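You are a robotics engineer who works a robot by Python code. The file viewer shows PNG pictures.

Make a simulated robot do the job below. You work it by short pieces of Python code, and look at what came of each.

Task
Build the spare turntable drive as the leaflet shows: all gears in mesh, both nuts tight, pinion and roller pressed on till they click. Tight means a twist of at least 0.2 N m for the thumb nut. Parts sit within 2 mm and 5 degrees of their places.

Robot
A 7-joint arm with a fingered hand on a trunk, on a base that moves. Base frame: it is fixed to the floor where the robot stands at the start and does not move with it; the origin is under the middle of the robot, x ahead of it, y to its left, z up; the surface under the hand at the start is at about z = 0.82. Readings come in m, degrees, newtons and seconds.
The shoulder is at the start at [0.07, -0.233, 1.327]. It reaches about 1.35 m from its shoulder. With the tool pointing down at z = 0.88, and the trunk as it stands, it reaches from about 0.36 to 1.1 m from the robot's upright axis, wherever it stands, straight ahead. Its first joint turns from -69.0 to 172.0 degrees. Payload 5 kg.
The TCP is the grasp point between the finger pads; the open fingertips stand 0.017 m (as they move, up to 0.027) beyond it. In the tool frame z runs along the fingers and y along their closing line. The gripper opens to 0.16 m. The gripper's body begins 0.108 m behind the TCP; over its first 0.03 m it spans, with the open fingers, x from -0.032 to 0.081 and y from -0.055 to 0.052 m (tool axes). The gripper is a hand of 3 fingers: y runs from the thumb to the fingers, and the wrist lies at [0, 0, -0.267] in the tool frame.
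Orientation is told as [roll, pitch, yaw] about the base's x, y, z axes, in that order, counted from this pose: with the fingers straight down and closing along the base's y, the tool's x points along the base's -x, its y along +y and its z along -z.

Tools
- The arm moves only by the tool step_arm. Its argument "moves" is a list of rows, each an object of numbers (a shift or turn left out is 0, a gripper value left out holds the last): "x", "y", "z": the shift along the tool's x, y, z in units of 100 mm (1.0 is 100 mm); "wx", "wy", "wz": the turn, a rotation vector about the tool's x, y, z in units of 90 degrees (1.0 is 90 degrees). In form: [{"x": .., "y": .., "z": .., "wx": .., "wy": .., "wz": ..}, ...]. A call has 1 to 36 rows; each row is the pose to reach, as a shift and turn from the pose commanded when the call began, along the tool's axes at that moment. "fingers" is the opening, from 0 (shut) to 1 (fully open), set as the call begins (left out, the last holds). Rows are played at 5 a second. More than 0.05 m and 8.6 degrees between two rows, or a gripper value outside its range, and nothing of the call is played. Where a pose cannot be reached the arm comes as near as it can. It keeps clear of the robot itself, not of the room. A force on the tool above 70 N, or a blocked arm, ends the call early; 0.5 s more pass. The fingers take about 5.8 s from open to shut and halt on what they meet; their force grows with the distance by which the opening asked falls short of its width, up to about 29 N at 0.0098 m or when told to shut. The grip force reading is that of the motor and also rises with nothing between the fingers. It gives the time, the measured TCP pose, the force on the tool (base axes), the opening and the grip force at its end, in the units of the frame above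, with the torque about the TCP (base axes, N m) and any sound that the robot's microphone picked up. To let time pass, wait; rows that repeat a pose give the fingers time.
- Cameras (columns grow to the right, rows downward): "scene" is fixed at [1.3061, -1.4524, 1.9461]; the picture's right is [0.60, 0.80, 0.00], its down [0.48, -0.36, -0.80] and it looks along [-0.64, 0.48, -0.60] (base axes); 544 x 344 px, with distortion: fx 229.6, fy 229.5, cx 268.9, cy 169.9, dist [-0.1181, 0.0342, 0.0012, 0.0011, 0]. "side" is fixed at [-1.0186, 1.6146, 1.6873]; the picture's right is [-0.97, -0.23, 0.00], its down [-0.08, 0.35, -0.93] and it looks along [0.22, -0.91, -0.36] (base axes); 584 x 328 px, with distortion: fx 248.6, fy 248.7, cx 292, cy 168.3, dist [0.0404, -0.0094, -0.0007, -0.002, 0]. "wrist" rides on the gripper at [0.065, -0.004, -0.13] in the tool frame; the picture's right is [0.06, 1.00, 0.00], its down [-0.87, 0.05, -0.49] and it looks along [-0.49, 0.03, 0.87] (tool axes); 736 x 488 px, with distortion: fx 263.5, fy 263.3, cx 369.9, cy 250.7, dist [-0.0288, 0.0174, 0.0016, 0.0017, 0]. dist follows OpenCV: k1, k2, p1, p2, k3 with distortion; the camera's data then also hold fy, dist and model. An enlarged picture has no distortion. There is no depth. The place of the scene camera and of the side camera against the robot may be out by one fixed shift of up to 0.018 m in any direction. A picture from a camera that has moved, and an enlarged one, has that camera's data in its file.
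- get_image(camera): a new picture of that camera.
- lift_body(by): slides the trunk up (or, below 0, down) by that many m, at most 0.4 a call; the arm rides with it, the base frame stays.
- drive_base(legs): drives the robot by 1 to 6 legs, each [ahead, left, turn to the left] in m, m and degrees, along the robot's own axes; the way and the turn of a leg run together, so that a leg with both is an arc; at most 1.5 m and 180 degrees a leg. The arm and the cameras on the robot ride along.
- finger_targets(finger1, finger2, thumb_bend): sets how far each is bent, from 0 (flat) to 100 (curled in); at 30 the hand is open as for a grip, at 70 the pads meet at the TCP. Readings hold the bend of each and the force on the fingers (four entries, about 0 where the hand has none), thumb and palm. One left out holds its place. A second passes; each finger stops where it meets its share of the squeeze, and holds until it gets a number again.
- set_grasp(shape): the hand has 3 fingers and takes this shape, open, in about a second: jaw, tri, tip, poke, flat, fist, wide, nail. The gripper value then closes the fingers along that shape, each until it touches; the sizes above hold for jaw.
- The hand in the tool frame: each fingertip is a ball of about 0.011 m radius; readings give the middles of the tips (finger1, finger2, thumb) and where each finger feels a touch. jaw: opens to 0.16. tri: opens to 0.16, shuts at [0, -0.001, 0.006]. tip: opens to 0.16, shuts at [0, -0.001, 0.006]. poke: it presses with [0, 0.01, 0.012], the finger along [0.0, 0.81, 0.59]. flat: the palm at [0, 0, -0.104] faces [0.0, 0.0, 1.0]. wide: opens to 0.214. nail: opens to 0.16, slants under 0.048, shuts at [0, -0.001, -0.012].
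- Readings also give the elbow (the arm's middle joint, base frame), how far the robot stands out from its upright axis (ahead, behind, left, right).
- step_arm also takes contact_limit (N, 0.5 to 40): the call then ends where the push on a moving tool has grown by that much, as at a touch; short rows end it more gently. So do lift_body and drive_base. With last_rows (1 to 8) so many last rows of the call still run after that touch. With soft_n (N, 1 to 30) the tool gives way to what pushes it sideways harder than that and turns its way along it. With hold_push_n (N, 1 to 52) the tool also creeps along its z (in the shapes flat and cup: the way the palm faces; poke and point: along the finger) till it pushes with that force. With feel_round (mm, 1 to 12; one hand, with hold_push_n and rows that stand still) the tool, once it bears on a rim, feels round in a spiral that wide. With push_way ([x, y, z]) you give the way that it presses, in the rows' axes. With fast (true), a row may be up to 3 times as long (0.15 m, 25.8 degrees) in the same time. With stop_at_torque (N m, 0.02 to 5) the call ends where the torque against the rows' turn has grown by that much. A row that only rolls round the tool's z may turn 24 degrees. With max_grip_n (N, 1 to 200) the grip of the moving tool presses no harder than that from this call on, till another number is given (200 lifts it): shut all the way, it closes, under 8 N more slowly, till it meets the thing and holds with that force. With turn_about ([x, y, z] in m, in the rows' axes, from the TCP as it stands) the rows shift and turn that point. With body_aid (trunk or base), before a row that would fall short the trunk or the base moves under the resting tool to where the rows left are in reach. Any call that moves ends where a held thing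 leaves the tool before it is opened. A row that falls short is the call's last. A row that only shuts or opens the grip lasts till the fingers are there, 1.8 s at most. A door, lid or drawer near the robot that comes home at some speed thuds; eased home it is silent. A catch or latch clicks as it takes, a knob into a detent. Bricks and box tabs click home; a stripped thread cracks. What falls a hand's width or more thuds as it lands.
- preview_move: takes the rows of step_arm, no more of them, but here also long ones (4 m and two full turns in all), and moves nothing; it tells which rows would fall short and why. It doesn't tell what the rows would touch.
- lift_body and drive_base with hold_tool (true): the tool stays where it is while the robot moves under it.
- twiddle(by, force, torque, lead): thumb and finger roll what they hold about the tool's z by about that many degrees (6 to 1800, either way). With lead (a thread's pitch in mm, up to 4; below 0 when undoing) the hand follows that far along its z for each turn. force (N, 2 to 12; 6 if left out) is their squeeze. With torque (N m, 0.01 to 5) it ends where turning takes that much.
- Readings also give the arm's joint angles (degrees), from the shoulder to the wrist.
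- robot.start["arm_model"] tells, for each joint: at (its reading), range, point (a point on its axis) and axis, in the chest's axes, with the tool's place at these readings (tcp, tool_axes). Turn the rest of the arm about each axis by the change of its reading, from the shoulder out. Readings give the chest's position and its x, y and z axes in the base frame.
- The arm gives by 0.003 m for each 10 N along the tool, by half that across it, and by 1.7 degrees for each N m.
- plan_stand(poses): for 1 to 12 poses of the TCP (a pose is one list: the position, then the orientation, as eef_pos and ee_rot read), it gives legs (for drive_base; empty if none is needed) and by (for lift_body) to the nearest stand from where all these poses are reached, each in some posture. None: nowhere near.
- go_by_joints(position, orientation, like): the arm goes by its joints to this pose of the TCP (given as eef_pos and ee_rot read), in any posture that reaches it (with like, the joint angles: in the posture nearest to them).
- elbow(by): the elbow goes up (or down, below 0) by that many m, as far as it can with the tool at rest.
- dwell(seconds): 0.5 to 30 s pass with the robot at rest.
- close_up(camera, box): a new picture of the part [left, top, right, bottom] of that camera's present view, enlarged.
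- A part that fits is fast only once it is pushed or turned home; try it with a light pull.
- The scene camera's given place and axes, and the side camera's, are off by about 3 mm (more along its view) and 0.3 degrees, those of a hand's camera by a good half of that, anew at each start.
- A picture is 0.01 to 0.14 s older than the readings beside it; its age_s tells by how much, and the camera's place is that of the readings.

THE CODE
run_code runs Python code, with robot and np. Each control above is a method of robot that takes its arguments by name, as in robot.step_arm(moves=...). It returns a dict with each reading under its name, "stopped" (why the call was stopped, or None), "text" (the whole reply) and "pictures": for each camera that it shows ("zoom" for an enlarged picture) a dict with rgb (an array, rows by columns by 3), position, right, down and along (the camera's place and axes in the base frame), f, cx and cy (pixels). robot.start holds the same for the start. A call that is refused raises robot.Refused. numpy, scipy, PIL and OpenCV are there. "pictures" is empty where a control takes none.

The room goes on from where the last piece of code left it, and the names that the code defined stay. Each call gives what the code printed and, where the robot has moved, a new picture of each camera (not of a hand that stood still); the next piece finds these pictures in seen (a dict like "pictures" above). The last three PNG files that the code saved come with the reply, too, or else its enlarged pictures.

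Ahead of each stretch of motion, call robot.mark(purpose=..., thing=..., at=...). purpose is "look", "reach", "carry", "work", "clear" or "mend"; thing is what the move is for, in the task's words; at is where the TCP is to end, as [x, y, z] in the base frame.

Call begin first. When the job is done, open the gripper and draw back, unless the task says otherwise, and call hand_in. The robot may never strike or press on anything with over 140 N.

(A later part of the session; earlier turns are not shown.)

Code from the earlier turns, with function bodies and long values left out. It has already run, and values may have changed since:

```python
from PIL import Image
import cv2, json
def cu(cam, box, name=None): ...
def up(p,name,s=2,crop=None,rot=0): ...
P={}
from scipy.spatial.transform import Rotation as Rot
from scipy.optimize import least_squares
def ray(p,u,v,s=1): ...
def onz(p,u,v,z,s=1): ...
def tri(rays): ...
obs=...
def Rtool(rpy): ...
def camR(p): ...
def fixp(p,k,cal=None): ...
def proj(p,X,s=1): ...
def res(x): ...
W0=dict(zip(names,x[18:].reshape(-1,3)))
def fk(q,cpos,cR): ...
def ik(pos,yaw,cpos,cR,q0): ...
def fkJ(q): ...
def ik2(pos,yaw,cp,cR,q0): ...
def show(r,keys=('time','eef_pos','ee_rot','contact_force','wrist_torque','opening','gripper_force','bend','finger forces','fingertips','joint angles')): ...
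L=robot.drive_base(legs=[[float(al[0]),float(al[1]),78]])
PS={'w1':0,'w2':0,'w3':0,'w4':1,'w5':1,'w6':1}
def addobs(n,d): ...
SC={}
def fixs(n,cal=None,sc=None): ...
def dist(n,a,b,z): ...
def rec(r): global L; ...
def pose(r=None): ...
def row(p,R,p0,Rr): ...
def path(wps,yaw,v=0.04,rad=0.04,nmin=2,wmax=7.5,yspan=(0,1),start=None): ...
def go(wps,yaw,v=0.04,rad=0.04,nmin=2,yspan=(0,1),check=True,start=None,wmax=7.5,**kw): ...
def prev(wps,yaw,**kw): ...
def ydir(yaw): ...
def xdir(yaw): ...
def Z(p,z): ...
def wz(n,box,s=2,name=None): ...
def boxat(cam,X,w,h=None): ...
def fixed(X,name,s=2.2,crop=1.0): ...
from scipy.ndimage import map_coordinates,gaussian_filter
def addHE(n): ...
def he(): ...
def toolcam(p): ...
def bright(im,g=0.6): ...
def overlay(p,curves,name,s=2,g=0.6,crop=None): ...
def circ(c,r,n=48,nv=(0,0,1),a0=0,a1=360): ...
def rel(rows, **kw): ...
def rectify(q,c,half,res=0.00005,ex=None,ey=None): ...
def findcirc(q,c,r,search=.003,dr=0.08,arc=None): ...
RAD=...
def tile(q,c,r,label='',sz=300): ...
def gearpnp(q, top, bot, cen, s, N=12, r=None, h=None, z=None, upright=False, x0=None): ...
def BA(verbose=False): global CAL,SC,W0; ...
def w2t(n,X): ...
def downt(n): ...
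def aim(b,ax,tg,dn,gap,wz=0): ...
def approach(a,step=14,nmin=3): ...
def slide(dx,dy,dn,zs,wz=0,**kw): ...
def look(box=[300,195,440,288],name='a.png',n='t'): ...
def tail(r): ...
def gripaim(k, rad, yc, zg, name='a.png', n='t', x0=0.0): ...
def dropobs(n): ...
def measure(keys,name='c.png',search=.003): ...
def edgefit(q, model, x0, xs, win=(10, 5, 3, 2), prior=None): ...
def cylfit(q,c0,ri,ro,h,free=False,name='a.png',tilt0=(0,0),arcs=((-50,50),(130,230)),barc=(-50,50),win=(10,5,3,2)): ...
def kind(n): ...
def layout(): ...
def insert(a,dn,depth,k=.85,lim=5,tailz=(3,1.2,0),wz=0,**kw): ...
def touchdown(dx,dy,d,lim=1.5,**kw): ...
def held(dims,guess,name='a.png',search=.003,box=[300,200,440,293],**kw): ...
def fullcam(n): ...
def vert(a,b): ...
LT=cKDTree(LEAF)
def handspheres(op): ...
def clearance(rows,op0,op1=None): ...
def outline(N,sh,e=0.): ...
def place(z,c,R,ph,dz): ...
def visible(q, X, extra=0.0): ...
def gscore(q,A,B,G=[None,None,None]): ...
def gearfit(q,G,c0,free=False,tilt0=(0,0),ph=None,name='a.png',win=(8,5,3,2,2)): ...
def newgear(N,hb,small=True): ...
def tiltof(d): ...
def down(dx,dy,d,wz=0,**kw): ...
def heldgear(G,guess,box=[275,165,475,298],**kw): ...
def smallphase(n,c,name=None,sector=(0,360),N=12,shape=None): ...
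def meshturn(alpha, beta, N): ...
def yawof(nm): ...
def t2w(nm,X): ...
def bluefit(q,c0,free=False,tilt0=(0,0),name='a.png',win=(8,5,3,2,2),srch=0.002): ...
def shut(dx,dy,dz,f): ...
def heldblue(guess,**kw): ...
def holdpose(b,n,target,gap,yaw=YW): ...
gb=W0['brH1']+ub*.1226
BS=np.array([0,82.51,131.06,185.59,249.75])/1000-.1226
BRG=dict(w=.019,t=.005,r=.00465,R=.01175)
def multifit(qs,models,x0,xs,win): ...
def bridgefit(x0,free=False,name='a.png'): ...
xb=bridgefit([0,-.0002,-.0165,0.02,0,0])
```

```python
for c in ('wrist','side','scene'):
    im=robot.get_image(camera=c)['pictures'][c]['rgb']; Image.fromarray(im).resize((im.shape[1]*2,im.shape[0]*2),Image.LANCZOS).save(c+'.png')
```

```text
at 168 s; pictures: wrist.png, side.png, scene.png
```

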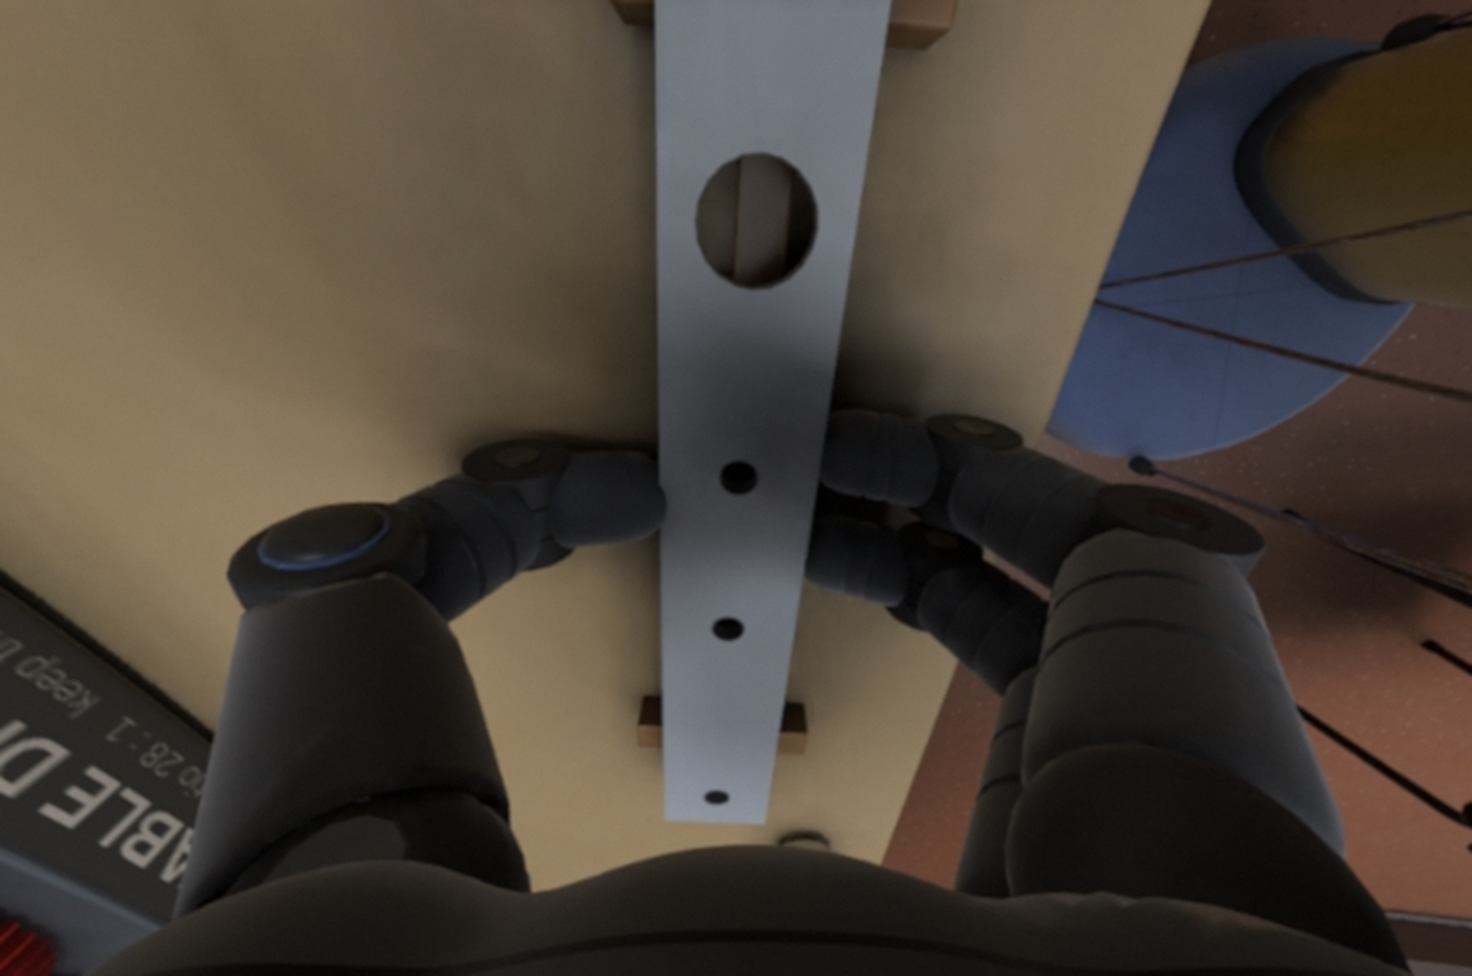

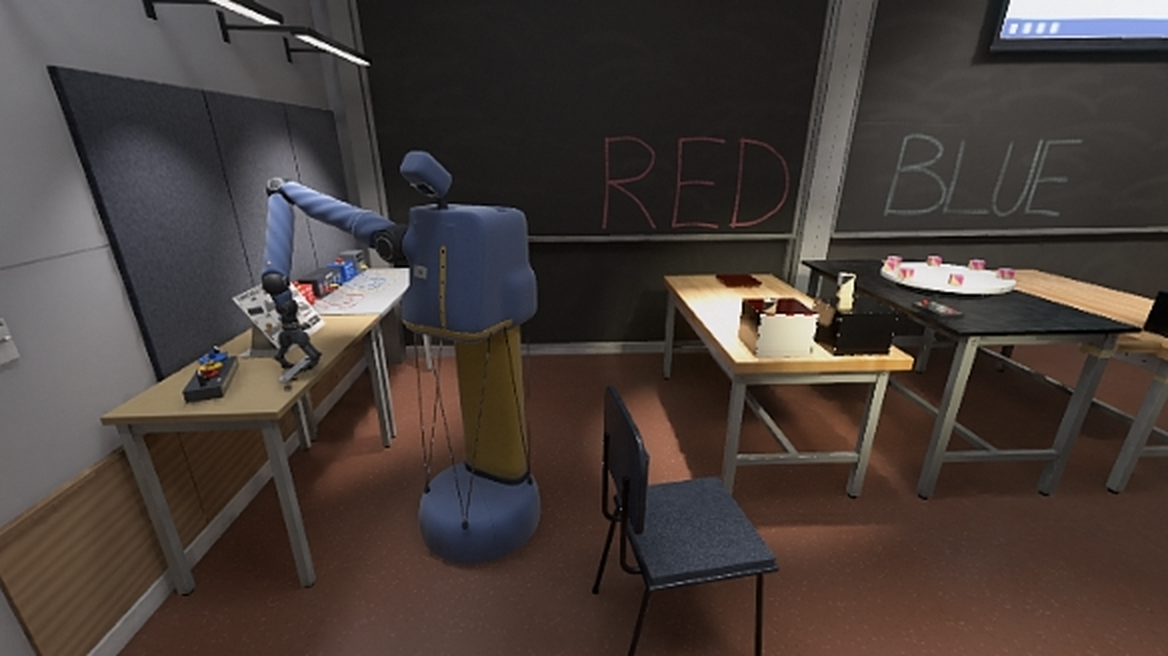

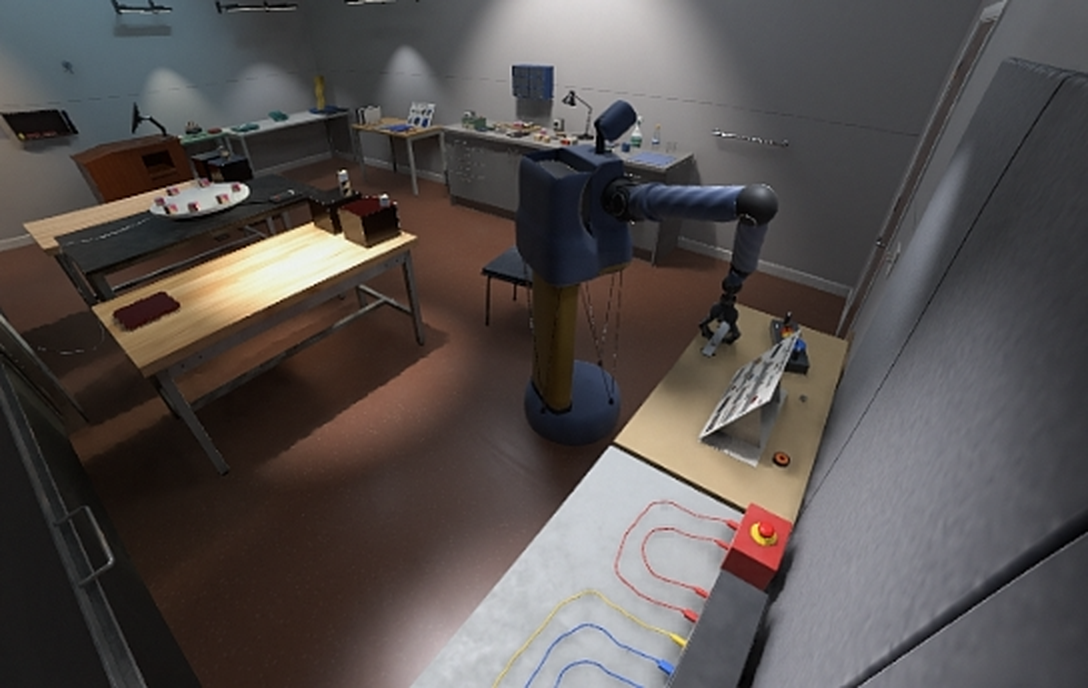

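```python
UU=W0['studB']-W0['studA'];UU[2]=0;UU/=np.linalg.norm(UU);VV=np.cross([0,0,1],UU)
YB=np.degrees(np.arctan2(UU[1],UU[0]))+180
MB=(W0['studA']+W0['studB'])/2-UU*(BS[0]+BS[4])/2;print(UU,VV,YB,MB)
p0,Rr=pose()
tg=Z(MB-VV*.036,.950)
wps=[Z(p0[:],.90)+[.004,.003,0],Z(p0+.45*(tg-p0),.962),tg]
rows=path(wps,YB,v=.035,rad=.06,yspan=(.2,.9));print(len(rows));clearance(rows,.033)
pl=np.array([[x,y,-.011] for x in np.linspace(-.14,.145,30) for y in (-.02,.018)]);o=[];zz=[]
for m in rows:
    p=p0+Rr@np.array([m['x'],m['y'],m['z']])/10;R=Rr@Rot.from_rotvec(np.array([m['wx'],m['wy'],m['wz']])*np.pi/2).as_matrix();Xw=pl@R.T+p;o.append(int(1000*LT.query(Xw)[0].min()));zz.append(int(1000*Xw[:,2].min()))
print(o,zz)
```

```text
[ 0.5993 -0.8006  0.    ] [ 0.8006  0.5993 -0.    ] 126.81622017459051 [0.7526 0.2286 0.9292]
12
leaf [155, 159, 166, 174, 180, 181, 171, 164, 161, 163, 167, 170] 
wall [394, 392, 385, 367, 343, 315, 285, 255, 224, 198, 180, 171] 
pins [202, 199, 192, 177, 156, 133, 106, 78, 51, 36, 28, 24] 
arm 235 q end [-20. 121. -15. 107. -46.  17. -25.]
[115, 117, 122, 117, 103, 88, 77, 79, 84, 97, 109, 115] [842, 862, 890, 919, 940, 955, 965, 968, 966, 963, 961, 961]
at 168 s; pictures: none, as the robot has not moved
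```

```python
robot.mark(purpose='carry',thing='bridge plate',at=[float(MB[0]),float(MB[1]),.901])
r=go(wps,YB,v=.032,rad=.06,yspan=(.2,.9))
xb1=bridgefit(xb)
```

```text
time=170.8 | eef_pos=[0.7244, 0.2082, 0.9507] | ee_rot=[0.1, 0.0, 126.5] | contact_force=[0.0, -0.2, -1.4] | wrist_torque=[-0.02, -0.01, 0.02] | opening=0.0324 | gripper_force=16.2 | bend=[67.0, 67.0, 51.0] | finger forces=[7.4, 6.3, 0.0, 0.1, 13.8, 0.0] | fingertips=[[0.0148, 0.0262, -0.0119], [-0.0137, 0.0255, -0.0126], [0.0005, -0.0299, -0.0139]] | joint angles=[-19.1, 122.0, -16.5, 108.0, -45.3, 17.6, -23.3] | stopped= None
   extra {'touch': [[0.0145, 0.018, -0.0116], [-0.0151, 0.0186, -0.0113], [-0.0002, -0.0201, -0.0135]], "joints allow a turn about the tool's z of": [200.0, -160.0]}
top middle [  0.0808  -1.1318 -16.9088] rot [ 0.1147 -0.017  -0.1793] q 0.86
at 171 s; pictures: scene, wrist, side, a.png
```

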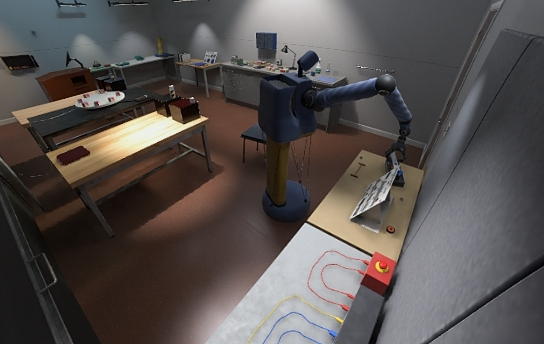

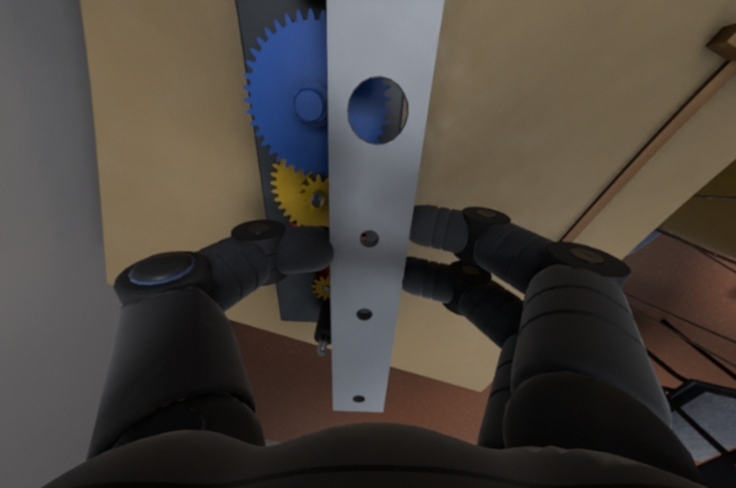

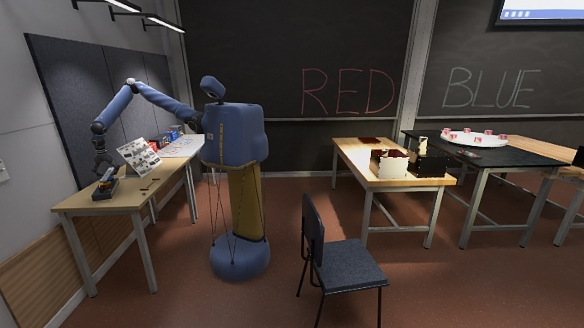

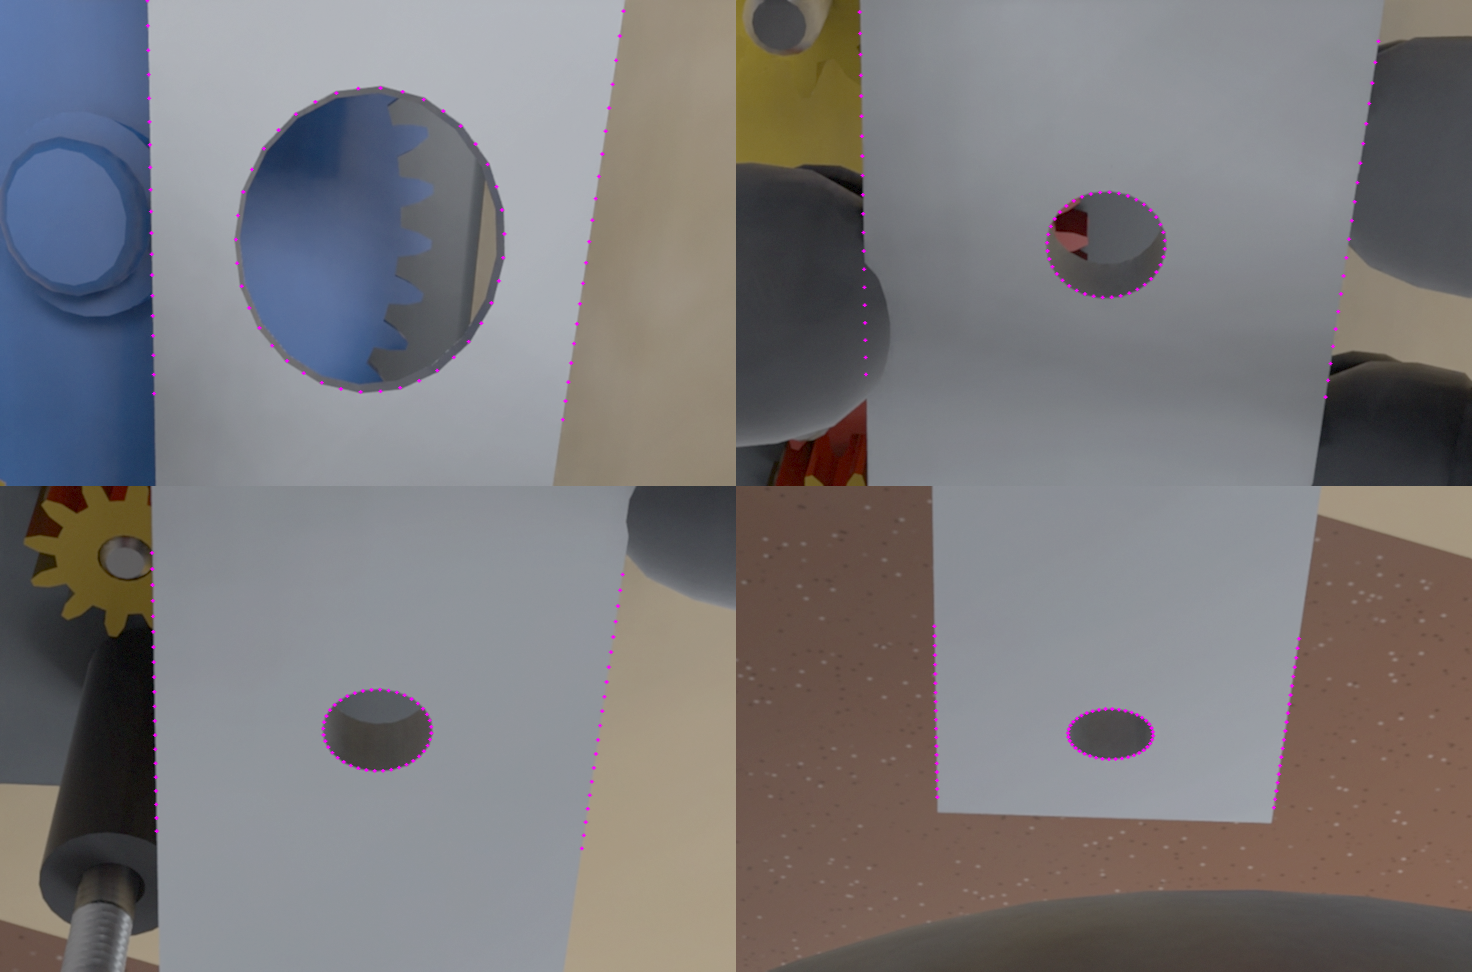

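```python
xb=xb1
W0['shaft']=Z(W0['pin3'],.932);RAD['shaft']=.00675
o=measure(['studA','motor','pin2','shaft']);print(o)
wz('h1',[225,0,385,106],s=1);wz('h2',[225,95,385,201],s=1);wz('h3',[240,265,380,358],s=1)
Image.fromarray(np.vstack([bright(P[k]['rgb']) for k in ('h1','h2','h3')])).save('b.png')
```

```text
w220 studA off [ 0.97 -2.38  0.  ] r 2.98
w221 motor off [ 0.73 -1.82  0.  ] r 2.68
w222 pin2 off [ 0.43 -1.57  0.  ] r 2.73
w223 shaft off [-0.15 -1.33  0.  ] r 6.66
{'studA': ('w220', np.float64(376.843749644451), np.float64(230.71318547511146)), 'motor': ('w221', np.float64(371.89798522913804), np.float64(233.52441791789428)), 'pin2': ('w222', np.float64(376.40375906006585), np.float64(239.59287757869487)), 'shaft': ('w223', np.float64(386.9199124324962), np.float64(239.55499185272606))}
at 171 s; pictures: c.png, b.png
```

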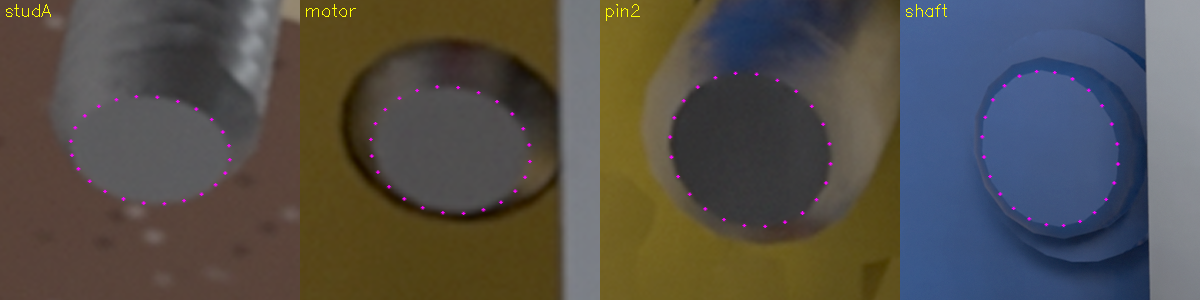

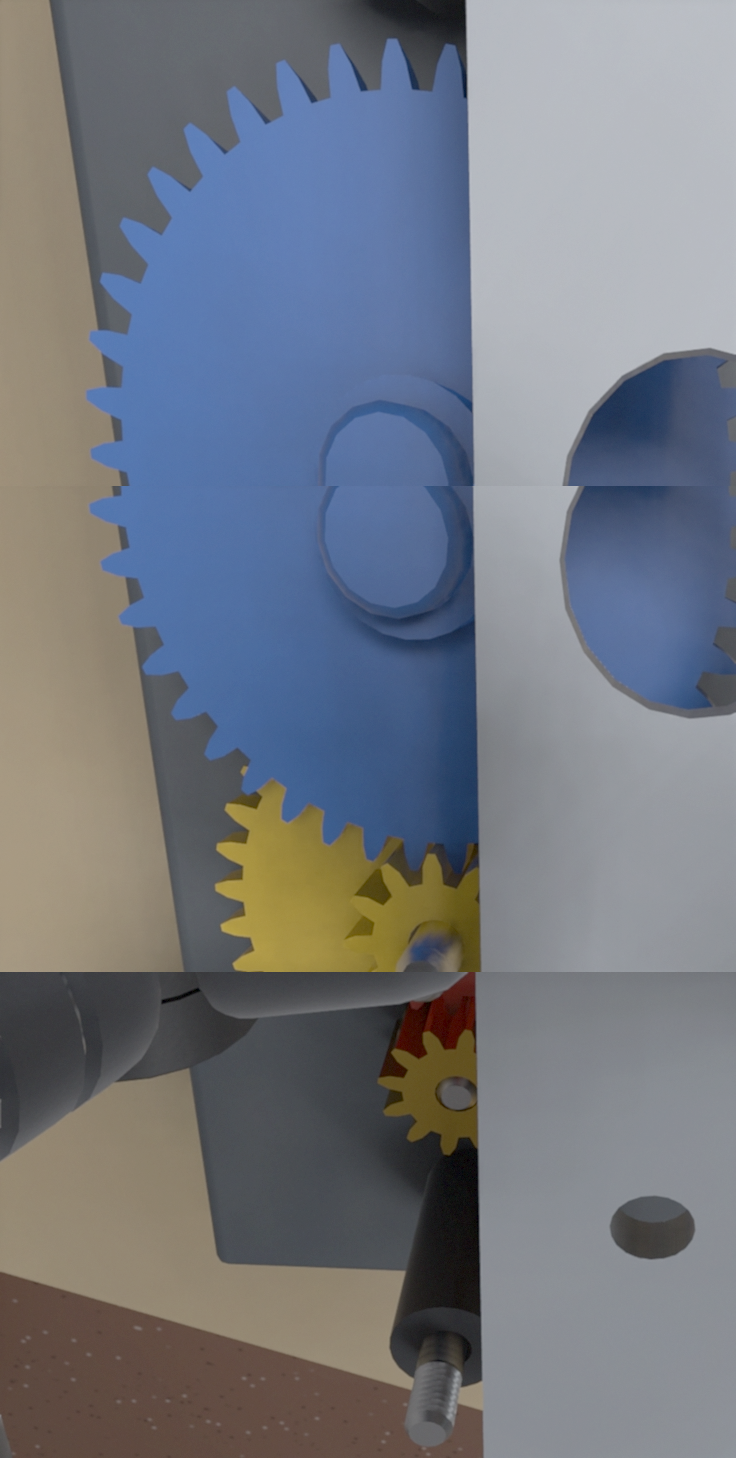

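```python
BA();n=o['shaft'][0]
q=fixs(n);W0['shaft']=findcirc(q,W0['shaft'],.00675)[0];print('shaft-pin3',(W0['shaft']-W0['pin3'])*1000,'yaw',yawof(n),downt(n));dropobs(n)
def lineAB():
    global UU,VV,YB,MB
    UU=W0['studB']-W0['studA'];UU[2]=0;UU/=np.linalg.norm(UU);VV=np.cross([0,0,1],UU);YB=np.degrees(np.arctan2(UU[1],UU[0]))+180;MB=(W0['studA']+W0['studB'])/2-UU*(BS[0]+BS[4])/2
lineAB()
def uv2w(s,t,z): return Z(W0['studA']+UU*s+VV*t,z)
def hedge(nm,ss,t0,z,w=.006):
    q=fixs(nm);g=np.log(q['rgb'].astype(float)+12);out=[]
    for s in ss:
        ts=np.linspace(t0-w,t0+w,241);pr=0
        for ds in np.linspace(-.002,.002,9):
            uv=proj(q,np.array([uv2w(s+ds,t,z) for t in ts]));pr=pr+map_coordinates(g[...,0]-.5*g[...,2],[uv[:,1],uv[:,0]],order=1)
        d=np.abs(gaussian_filter(pr,4,order=1));out.append(ts[d.argmax()])
    return np.round(np.array(out)*1000,2)
print(hedge('h1',[.21,.22,.23,.24],.051,.868),hedge('h2',[.13,.14,.15],.051,.868),hedge('h3',[-.01,0,.01,.02,.03],.051,.868))
for k in ('studA','pin1','pin2','pin3','studB'): print(k,w2t(n,W0[k])*1000)
Rb=Rot.from_rotvec(xb[3:]);print([(xb[:3]+Rb.apply([s,0,.006]))*1000 for s in BS])
```

```text
wrist [-0.7 -1.  -0.2 -1.4  2.6  0.3] sd [0.5 1.  1.5 0.8 1.  0.8] worst [('studB', 'scA', 2.1), ('studB', 'sideB', 1.3), ('motor', 'scA', 1.2)] last [-0.4  1.3 -0.3 -0.7 -0.1 -0. ]
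shaft-pin3 [-0.3872 -0.0515 13.8756] yaw 126.5215309389805 [ 0.0003 -0.0016  1.    ]
[54.35 54.35 54.35 50.2 ] [54.35 54.35 54.35] [54.3  54.3  54.3  54.3  53.45]
studA [-122.7252  -34.209    21.1267]
pin1 [-39.9957 -34.6515  29.0791]
pin2 [  8.6523 -34.8988  29.0409]
pin3 [ 63.1818 -35.1653  32.0804]
studB [127.3131 -35.4942  21.0799]
[array([-122.5204,   -0.7601,  -10.9448]), array([-40.0108,  -1.0183, -10.9206]), array([  8.5389,  -1.1703, -10.9063]), array([ 63.0686,  -1.3409, -10.8903]), array([127.2283,  -1.5417, -10.8714])]
at 171 s; pictures: none, as the robot has not moved
```

```python
def bridgeaim(n,gap):
    A=w2t(n,W0['studA']);B=w2t(n,W0['studB']);Rb=Rot.from_rotvec(xb[3:]);a=xb[:3]+Rb.apply([BS[0],0,.006]);b=xb[:3]+Rb.apply([BS[4],0,.006])
    w=np.degrees(np.arctan2((B-A)[1],(B-A)[0])-np.arctan2((b-a)[1],(b-a)[0]));print('A',(A-a)*1000,'B',(B-b)*1000)
    return aim((a+b)/2,Rb.apply([0,0,1]),(A+B)/2,downt(n),gap,w)
a=bridgeaim(n,.004);print(a)
r=rel(approach(a,nmin=6))
xb=bridgefit(xb)
```

```text
A [ -0.2047 -33.4488  32.0715] B [  0.0848 -33.9525  31.9513]
[ -0.0523 -33.6852  28.0123  -0.1151  -0.023    0.034 ]
time=172.5 | eef_pos=[0.7519, 0.227, 0.9226] | ee_rot=[0.1, 0.0, 126.5] | contact_force=[0.4, 0.0, -1.3] | wrist_torque=[0.01, 0.0, -0.01] | opening=0.0324 | gripper_force=15.8 | bend=[67.0, 67.0, 51.0] | finger forces=[7.3, 6.5, 0.0, 0.1, 13.9, 0.0] | fingertips=[[0.0148, 0.0262, -0.0119], [-0.0137, 0.0255, -0.0126], [0.0005, -0.0299, -0.0139]] | joint angles=[-26.0, 120.9, -12.4, 102.7, -44.1, 18.2, -24.9] | stopped= None
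   extra {'touch': [[0.0147, 0.0179, -0.0123], [-0.0149, 0.0183, -0.012], [0.0005, -0.0192, -0.0138]], "joints allow a turn about the tool's z of": [210.0, -160.0]}
top middle [  0.0896  -1.1567 -16.8918] rot [ 0.0397 -0.0414 -0.1803] q 0.89
at 172 s; pictures: scene, wrist, side, a.png
```

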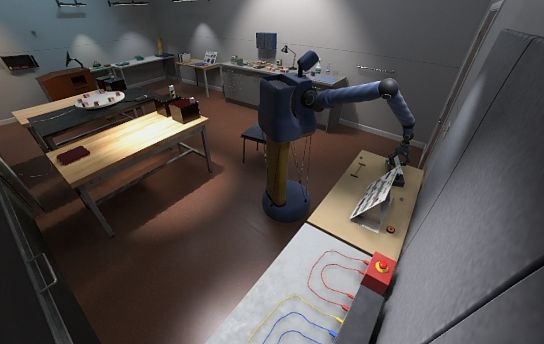

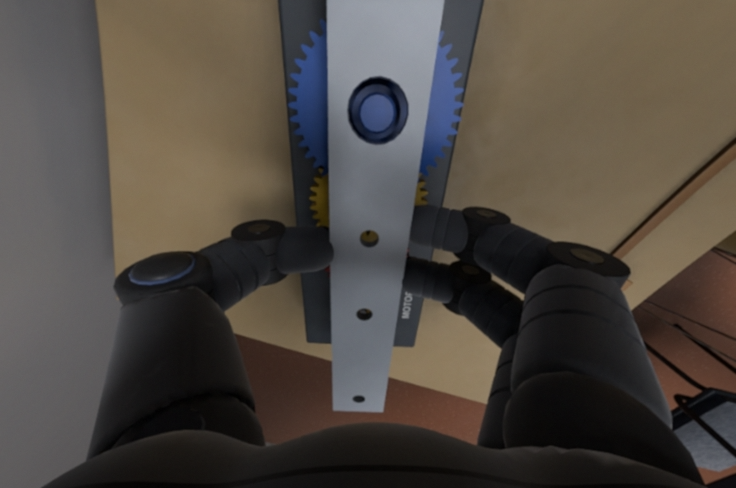

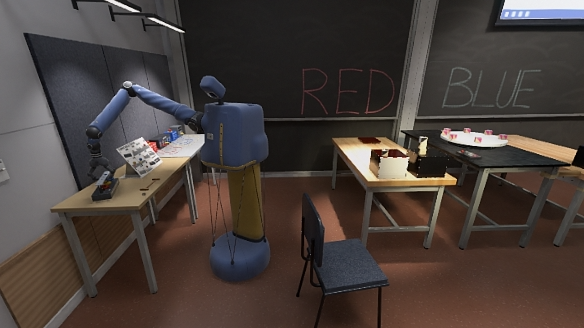

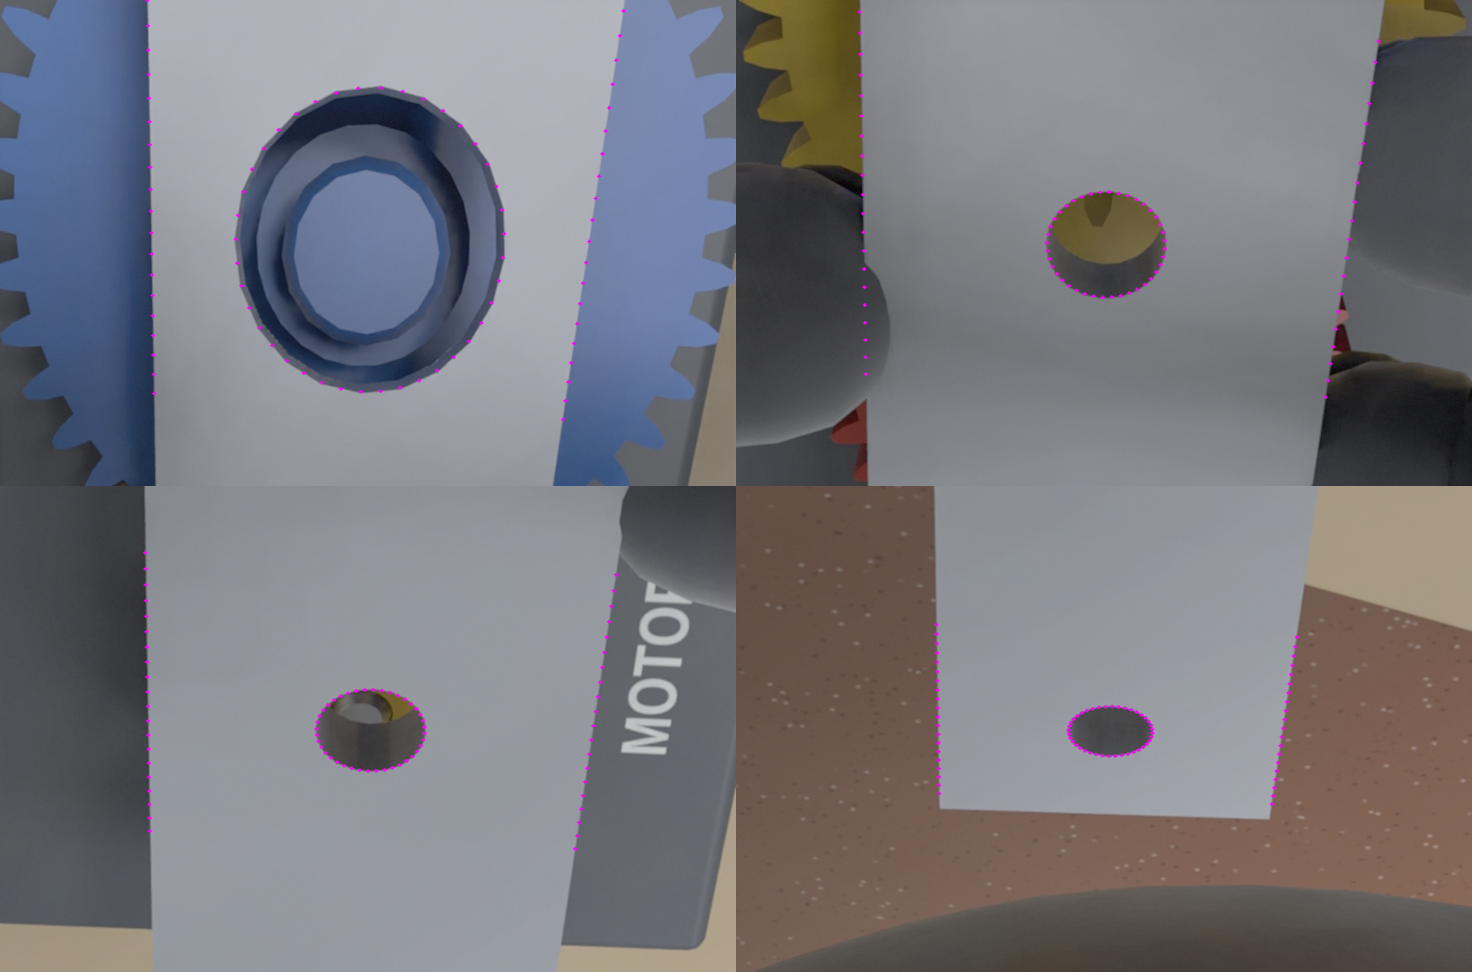

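```python
o2=measure(['shaft']);n=o2['shaft'][0];dropobs(n);q=fixs(n);cs=findcirc(q,W0['shaft'],.00675)[0];print('shaft off u,v',(cs-W0['shaft'])@UU*1000,(cs-W0['shaft'])@VV*1000)
wz('h1',[240,0,400,106],s=1);wz('h3',[280,265,440,371],s=1);wz('h4',[380,0,540,106],s=1)
print(hedge('h1',[.21,.22,.23,.24],.054,.868,.003),hedge('h3',[-.01,0,.01,.02,.03],.054,.868,.003))
print(hedge('h4',[.21,.22,.23,.24],-.054,.868,.003),hedge('h3',[-.015,-.01,-.005,0],-.054,.868,.003))
Rb=Rot.from_rotvec(xb[3:]);print('shaft-hole',(w2t(n,cs)-(xb[:3]+Rb.apply([BS[3],0,.006])))*1000)
a=bridgeaim(n,0);print(a)
```

```text
w224 shaft off [0.49 1.09 0.  ] r 6.71
shaft off u,v -0.5782171602728166 1.0447731174471306
[55.2 55.2 55.2 51. ] [55.02 55.05 55.05 55.08 55.1 ]
[-53.72 -53.72 -53.72 -53.7 ] [-53.88 -53.88 -53.88 -53.85]
shaft-hole [-0.7262 -0.0403  1.7187]
A [-0.2675  1.0001  4.7833] B [0.0222 0.5126 4.5459]
[-0.1089  0.7473  4.6685 -0.1114  0.0717  0.0605]
at 172 s; pictures: c.png
```

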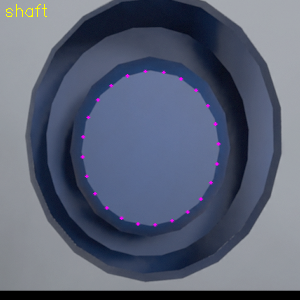

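```python
dn=downt(n)
r=rel([[-.65+dn[0]*z,0.0+dn[1]*(z-4.7),z,-.14,0,.05] for z in (1.5,4.2,6.2,8.7,11.7,14.2,17,19.5,21,22,22.8,23.5)],contact_limit=5)
xb2=bridgefit(xb)
```

```text
time=175.2 | eef_pos=[0.7518, 0.2286, 0.9001] | ee_rot=[0.1, 0.0, 126.5] | contact_force=[-0.7, 1.1, -0.4] | wrist_torque=[-0.06, -0.03, -0.03] | opening=0.0324 | gripper_force=16.0 | bend=[67.0, 67.0, 51.0] | finger forces=[7.6, 6.7, 0.0, 0.1, 14.0, 0.0] | fingertips=[[0.0148, 0.0262, -0.0119], [-0.0137, 0.0255, -0.0126], [0.0005, -0.0299, -0.0139]] | joint angles=[-28.9, 119.9, -11.0, 101.9, -43.2, 17.0, -24.9] | stopped= None
   extra {'touch': [[0.0157, 0.0183, -0.0116], [-0.0154, 0.0175, -0.0121], [0.0006, -0.0199, -0.014]], "joints allow a turn about the tool's z of": [210.0, -160.0]}
top middle [  0.1394  -1.094  -17.0664] rot [ 0.3178 -0.0503 -0.1618] q 0.87
at 175 s; pictures: scene, wrist, side, a.png
```

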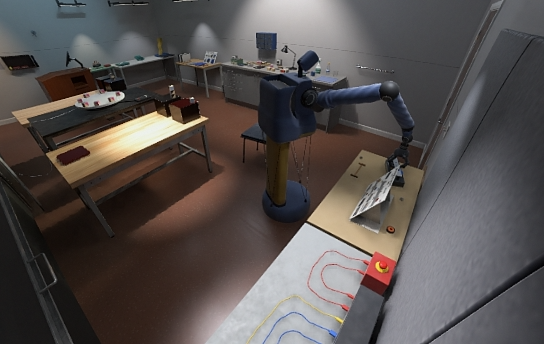

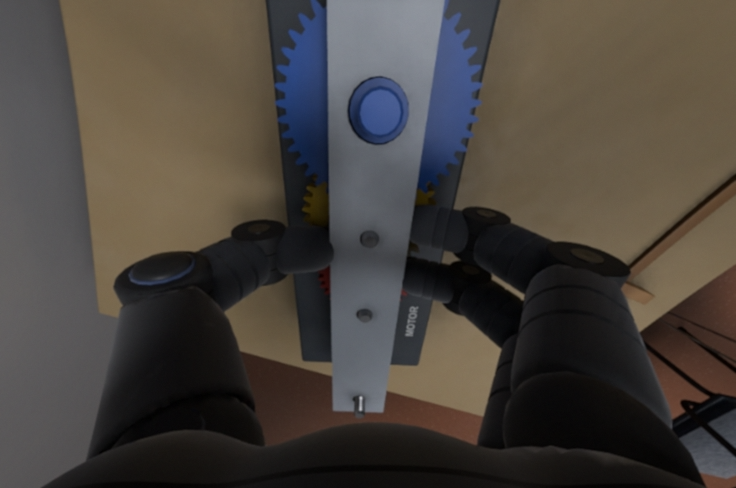

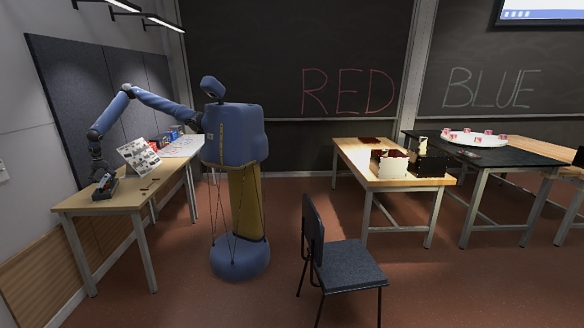

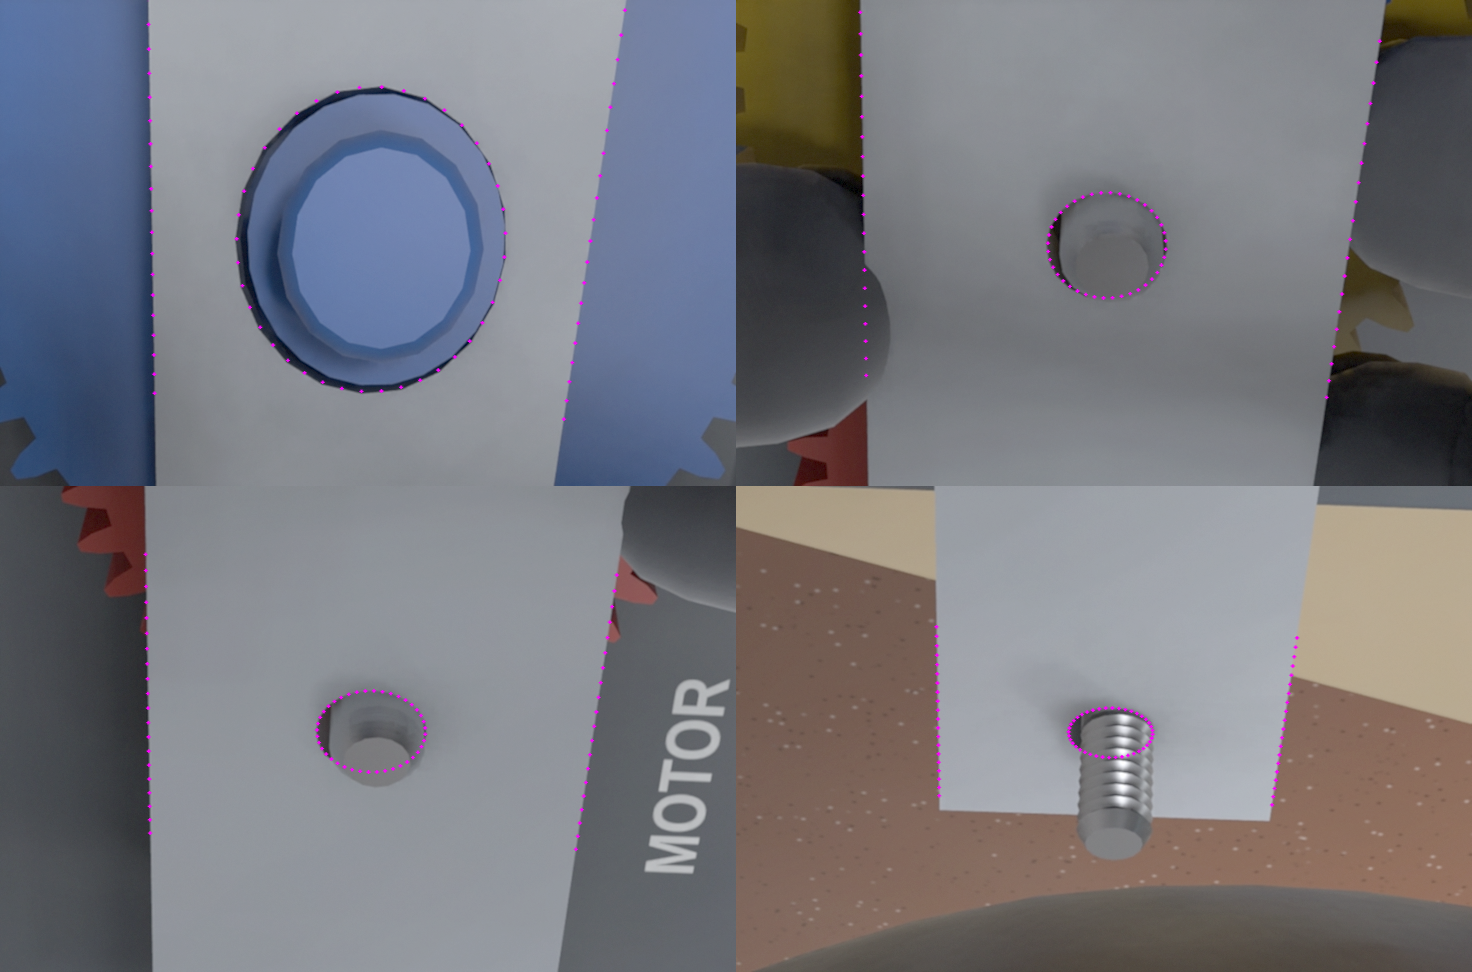

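```python
o2=measure(['studA','pin1','pin2','shaft']);dropobs(o2['shaft'][0]);BA();n=o2['pin2'][0];Rb=Rot.from_rotvec(xb2[3:])
print([t2w(n,xb2[:3]+Rb.apply([s,0,0])) for s in BS]);print({k:W0[k] for k in ('studA','pin1','pin2','studB')})
print(robot.start.get('text','')[:1500])
```

```text
w225 studA off [-0.38  0.47  0.  ] r 3.0
w226 pin1 off [-0.59  0.58  0.  ] r 2.79
w227 pin2 off [1.93 0.52 0.  ] r 3.05
w228 shaft off [-0.57  0.71  0.  ] r 6.68
wrist [-0.7 -0.9 -0.2 -1.4  2.5  0.3] sd [0.5 1.  1.5 0.8 1.  0.8] worst [('pin1', 'w226', 22.9), ('studB', 'scA', 2.0), ('pin2', 'w227', 1.7)] last [ 1.7  0.5  1.6 -0.8 -0.6 14.5]
[array([0.6783, 0.329 , 0.9162]), array([0.7266, 0.2621, 0.9162]), array([0.755 , 0.2227, 0.9162]), array([0.7869, 0.1785, 0.9162]), array([0.8245, 0.1265, 0.9162])]
{'studA': array([0.679 , 0.3269, 0.9292]), 'pin1': array([0.7286, 0.2607, 0.9213]), 'pin2': array([0.7578, 0.2217, 0.9213]), 'studB': array([0.8289, 0.1267, 0.9292])}
time: 0.0
eef_pos: [0.5571, -0.4134, 1.0918]
ee_rot: [0.2, 0.1, 0.0]
contact_force: [-0.1, 0.1, -0.7]
wrist_torque: [-0.01, 0.05, 0.01]
opening: 0.1599
gripper_force: 0.1
shape: jaw
bend: [30.0, 30.0, 30.0]
finger forces: [0.1, 0.0, 0.0, 0.0, 0.0, 0.0]
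fingertips: [[0.015, 0.09, 0.0075], [-0.0145, 0.0902, 0.0068], [-0.0005, -0.0924, 0.0046]]
joint angles: [-23.2, 133.2, 15.9, 130.4, -53.6, 20.4, 62.4]
elbow: [0.2566, -0.6353, 1.6737]
trunk travel left (down, up): [-0.717, 0.223]
robot x, y, heading: [-0.0032, -0.0036, -0.1]
stands out: [0.619, 0.28, 0.28, 0.744]
chest position: [0.0036, -0.006, 1.326]
chest axes: [[1.0, 0.0, -0.003], [0.0, 1.0, 0.0049], [0.003, -0.0049, 1.0]]
at 175 s; pictures: c.png
```

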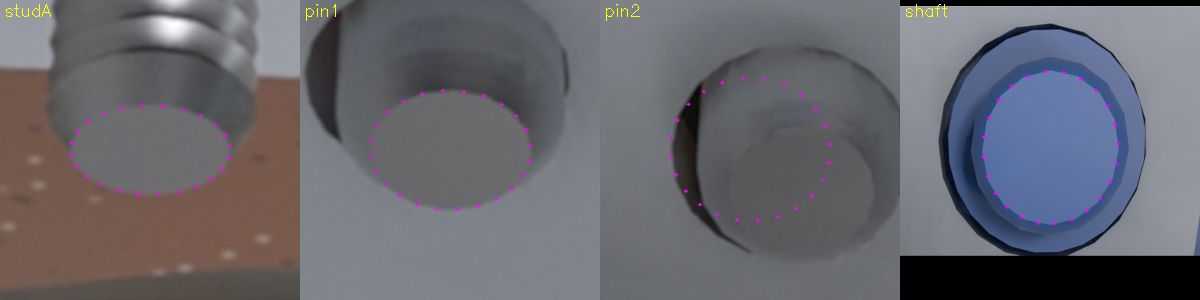

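```python
dropobs('w227');SC.pop(PS['w226']);addobs('w228',{'shaft':o2['shaft'][1:]});addobs('w223',{'shaft':o['shaft'][1:]});BA();n='w226'
print([t2w(n,xb2[:3]+Rb.apply([s,0,0])) for s in BS]);print({k:W0[k] for k in ('studA','pin1','pin2','studB','shaft','nutL')})
import glob,os;print(sorted(glob.glob('*.png')),os.getcwd())
```

```text
wrist [-0.7 -1.  -0.1 -1.4  2.6  0.2] sd [0.5 1.  1.5 0.8 1.  0.8] worst [('studB', 'scA', 2.1), ('studB', 'sideB', 1.3), ('motor', 'scA', 1.2)] last [-0.1 -0.8 -0.5 -0.3  0.2 -0.8]
[array([0.6796, 0.3273, 0.9174]), array([0.7288, 0.2611, 0.9174]), array([0.7578, 0.2222, 0.9174]), array([0.7903, 0.1784, 0.9174]), array([0.8286, 0.1269, 0.9174])]
{'studA': array([0.679 , 0.3269, 0.9291]), 'pin1': array([0.7286, 0.2606, 0.9211]), 'pin2': array([0.7577, 0.2217, 0.9212]), 'studB': array([0.8288, 0.1267, 0.9291]), 'shaft': array([0.7901, 0.1781, 0.9313]), 'nutL': array([0.4427, 0.2152, 0.8356])}
['a.png', 'b.png', 'c.png', 'scene.png', 'side.png', 'wrist.png'] /workdir/runs/start0
at 175 s; pictures: none, as the robot has not moved
```

```python
wz('f1',[215,195,345,281],s=1);wz('f2',[395,185,525,271],s=1)
up(np.vstack([bright(P['f1']['rgb']),bright(P['f2']['rgb'])]),'a.png',1.5)
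print([ (j['at'],j['range']) for j in robot.start['arm_model']['joints']] if 'joints' in robot.start['arm_model'] else robot.start['arm_model'])
print([(k,[o_[0] for o_ in obs[k]]) for k in ('nutL','nutR')])
T=[bright(P[o_[0]]['rgb']) for k in ('nutL','nutR') for o_ in obs[k] if kind(o_[0])=='wrist'];print([t.shape for t in T])
T=[cv2.resize(t,(736,486)) for t in T][:6]
while len(T)%2: T.append(T[0]*0)
Image.fromarray(np.vstack([np.hstack(T[i:i+2]) for i in range(0,len(T),2)])).save('b.png');print([k for k in P if not k[1:].isdigit()])
```

```text
{'at': [-23.23, 133.22, 15.88, 130.43, -53.61, 20.38, 62.38], 'range': [[-66.0, 170.0], [-23.0, 147.0], [-147.0, 147.0], [2.0, 144.0], [-84.0, 84.0], [-115.0, 115.0], [-172.0, 172.0]], 'point': [[0.0661, -0.1388, 0.0014], [0.0661, -0.2268, 0.0018], [0.1113, -0.349, 0.1086], [0.253, -0.6273, 0.3503], [0.5214, -0.3837, 0.1267], [0.5509, -0.3997, 0.0387], [0.5512, -0.4002, -0.0163]], 'axis': [[0.0, -1.0, 0.0049], [-0.9201, 0.0019, 0.3918], [0.2682, -0.7257, 0.6336], [0.0229, 0.6623, 0.7489], [0.8288, -0.4315, 0.3562], [0.4636, 0.886, -0.0054], [0.005, -0.0088, -0.9999]], 'slides': [False, False, False, False, False, False, False], 'tcp': [0.5522, -0.402, -0.228], 'tool_axes': [[-1.0, 0.0, -0.005], [0.0, 1.0, -0.0088], [0.005, -0.0088, -0.9999]]}
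[('nutL', ['scA', 'sideB', 'w4', 'w8', 'w107', 'w10f', 'w111', 'w114', 'w191', 'w195', 'w219']), ('nutR', ['scB', 'sideB', 'scA', 'sideA'])]
[(486, 736, 3), (486, 736, 3), (486, 736, 3), (488, 736, 3), (486, 736, 3), (486, 736, 3), (486, 736, 3), (486, 736, 3), (486, 736, 3)]
['sideA', 'sideB', 'scA', 'scB', 'scC', 'side', 'sc', 't', 'w10f', 'sideW', 'scW']
at 175 s; pictures: a.png, b.png
```

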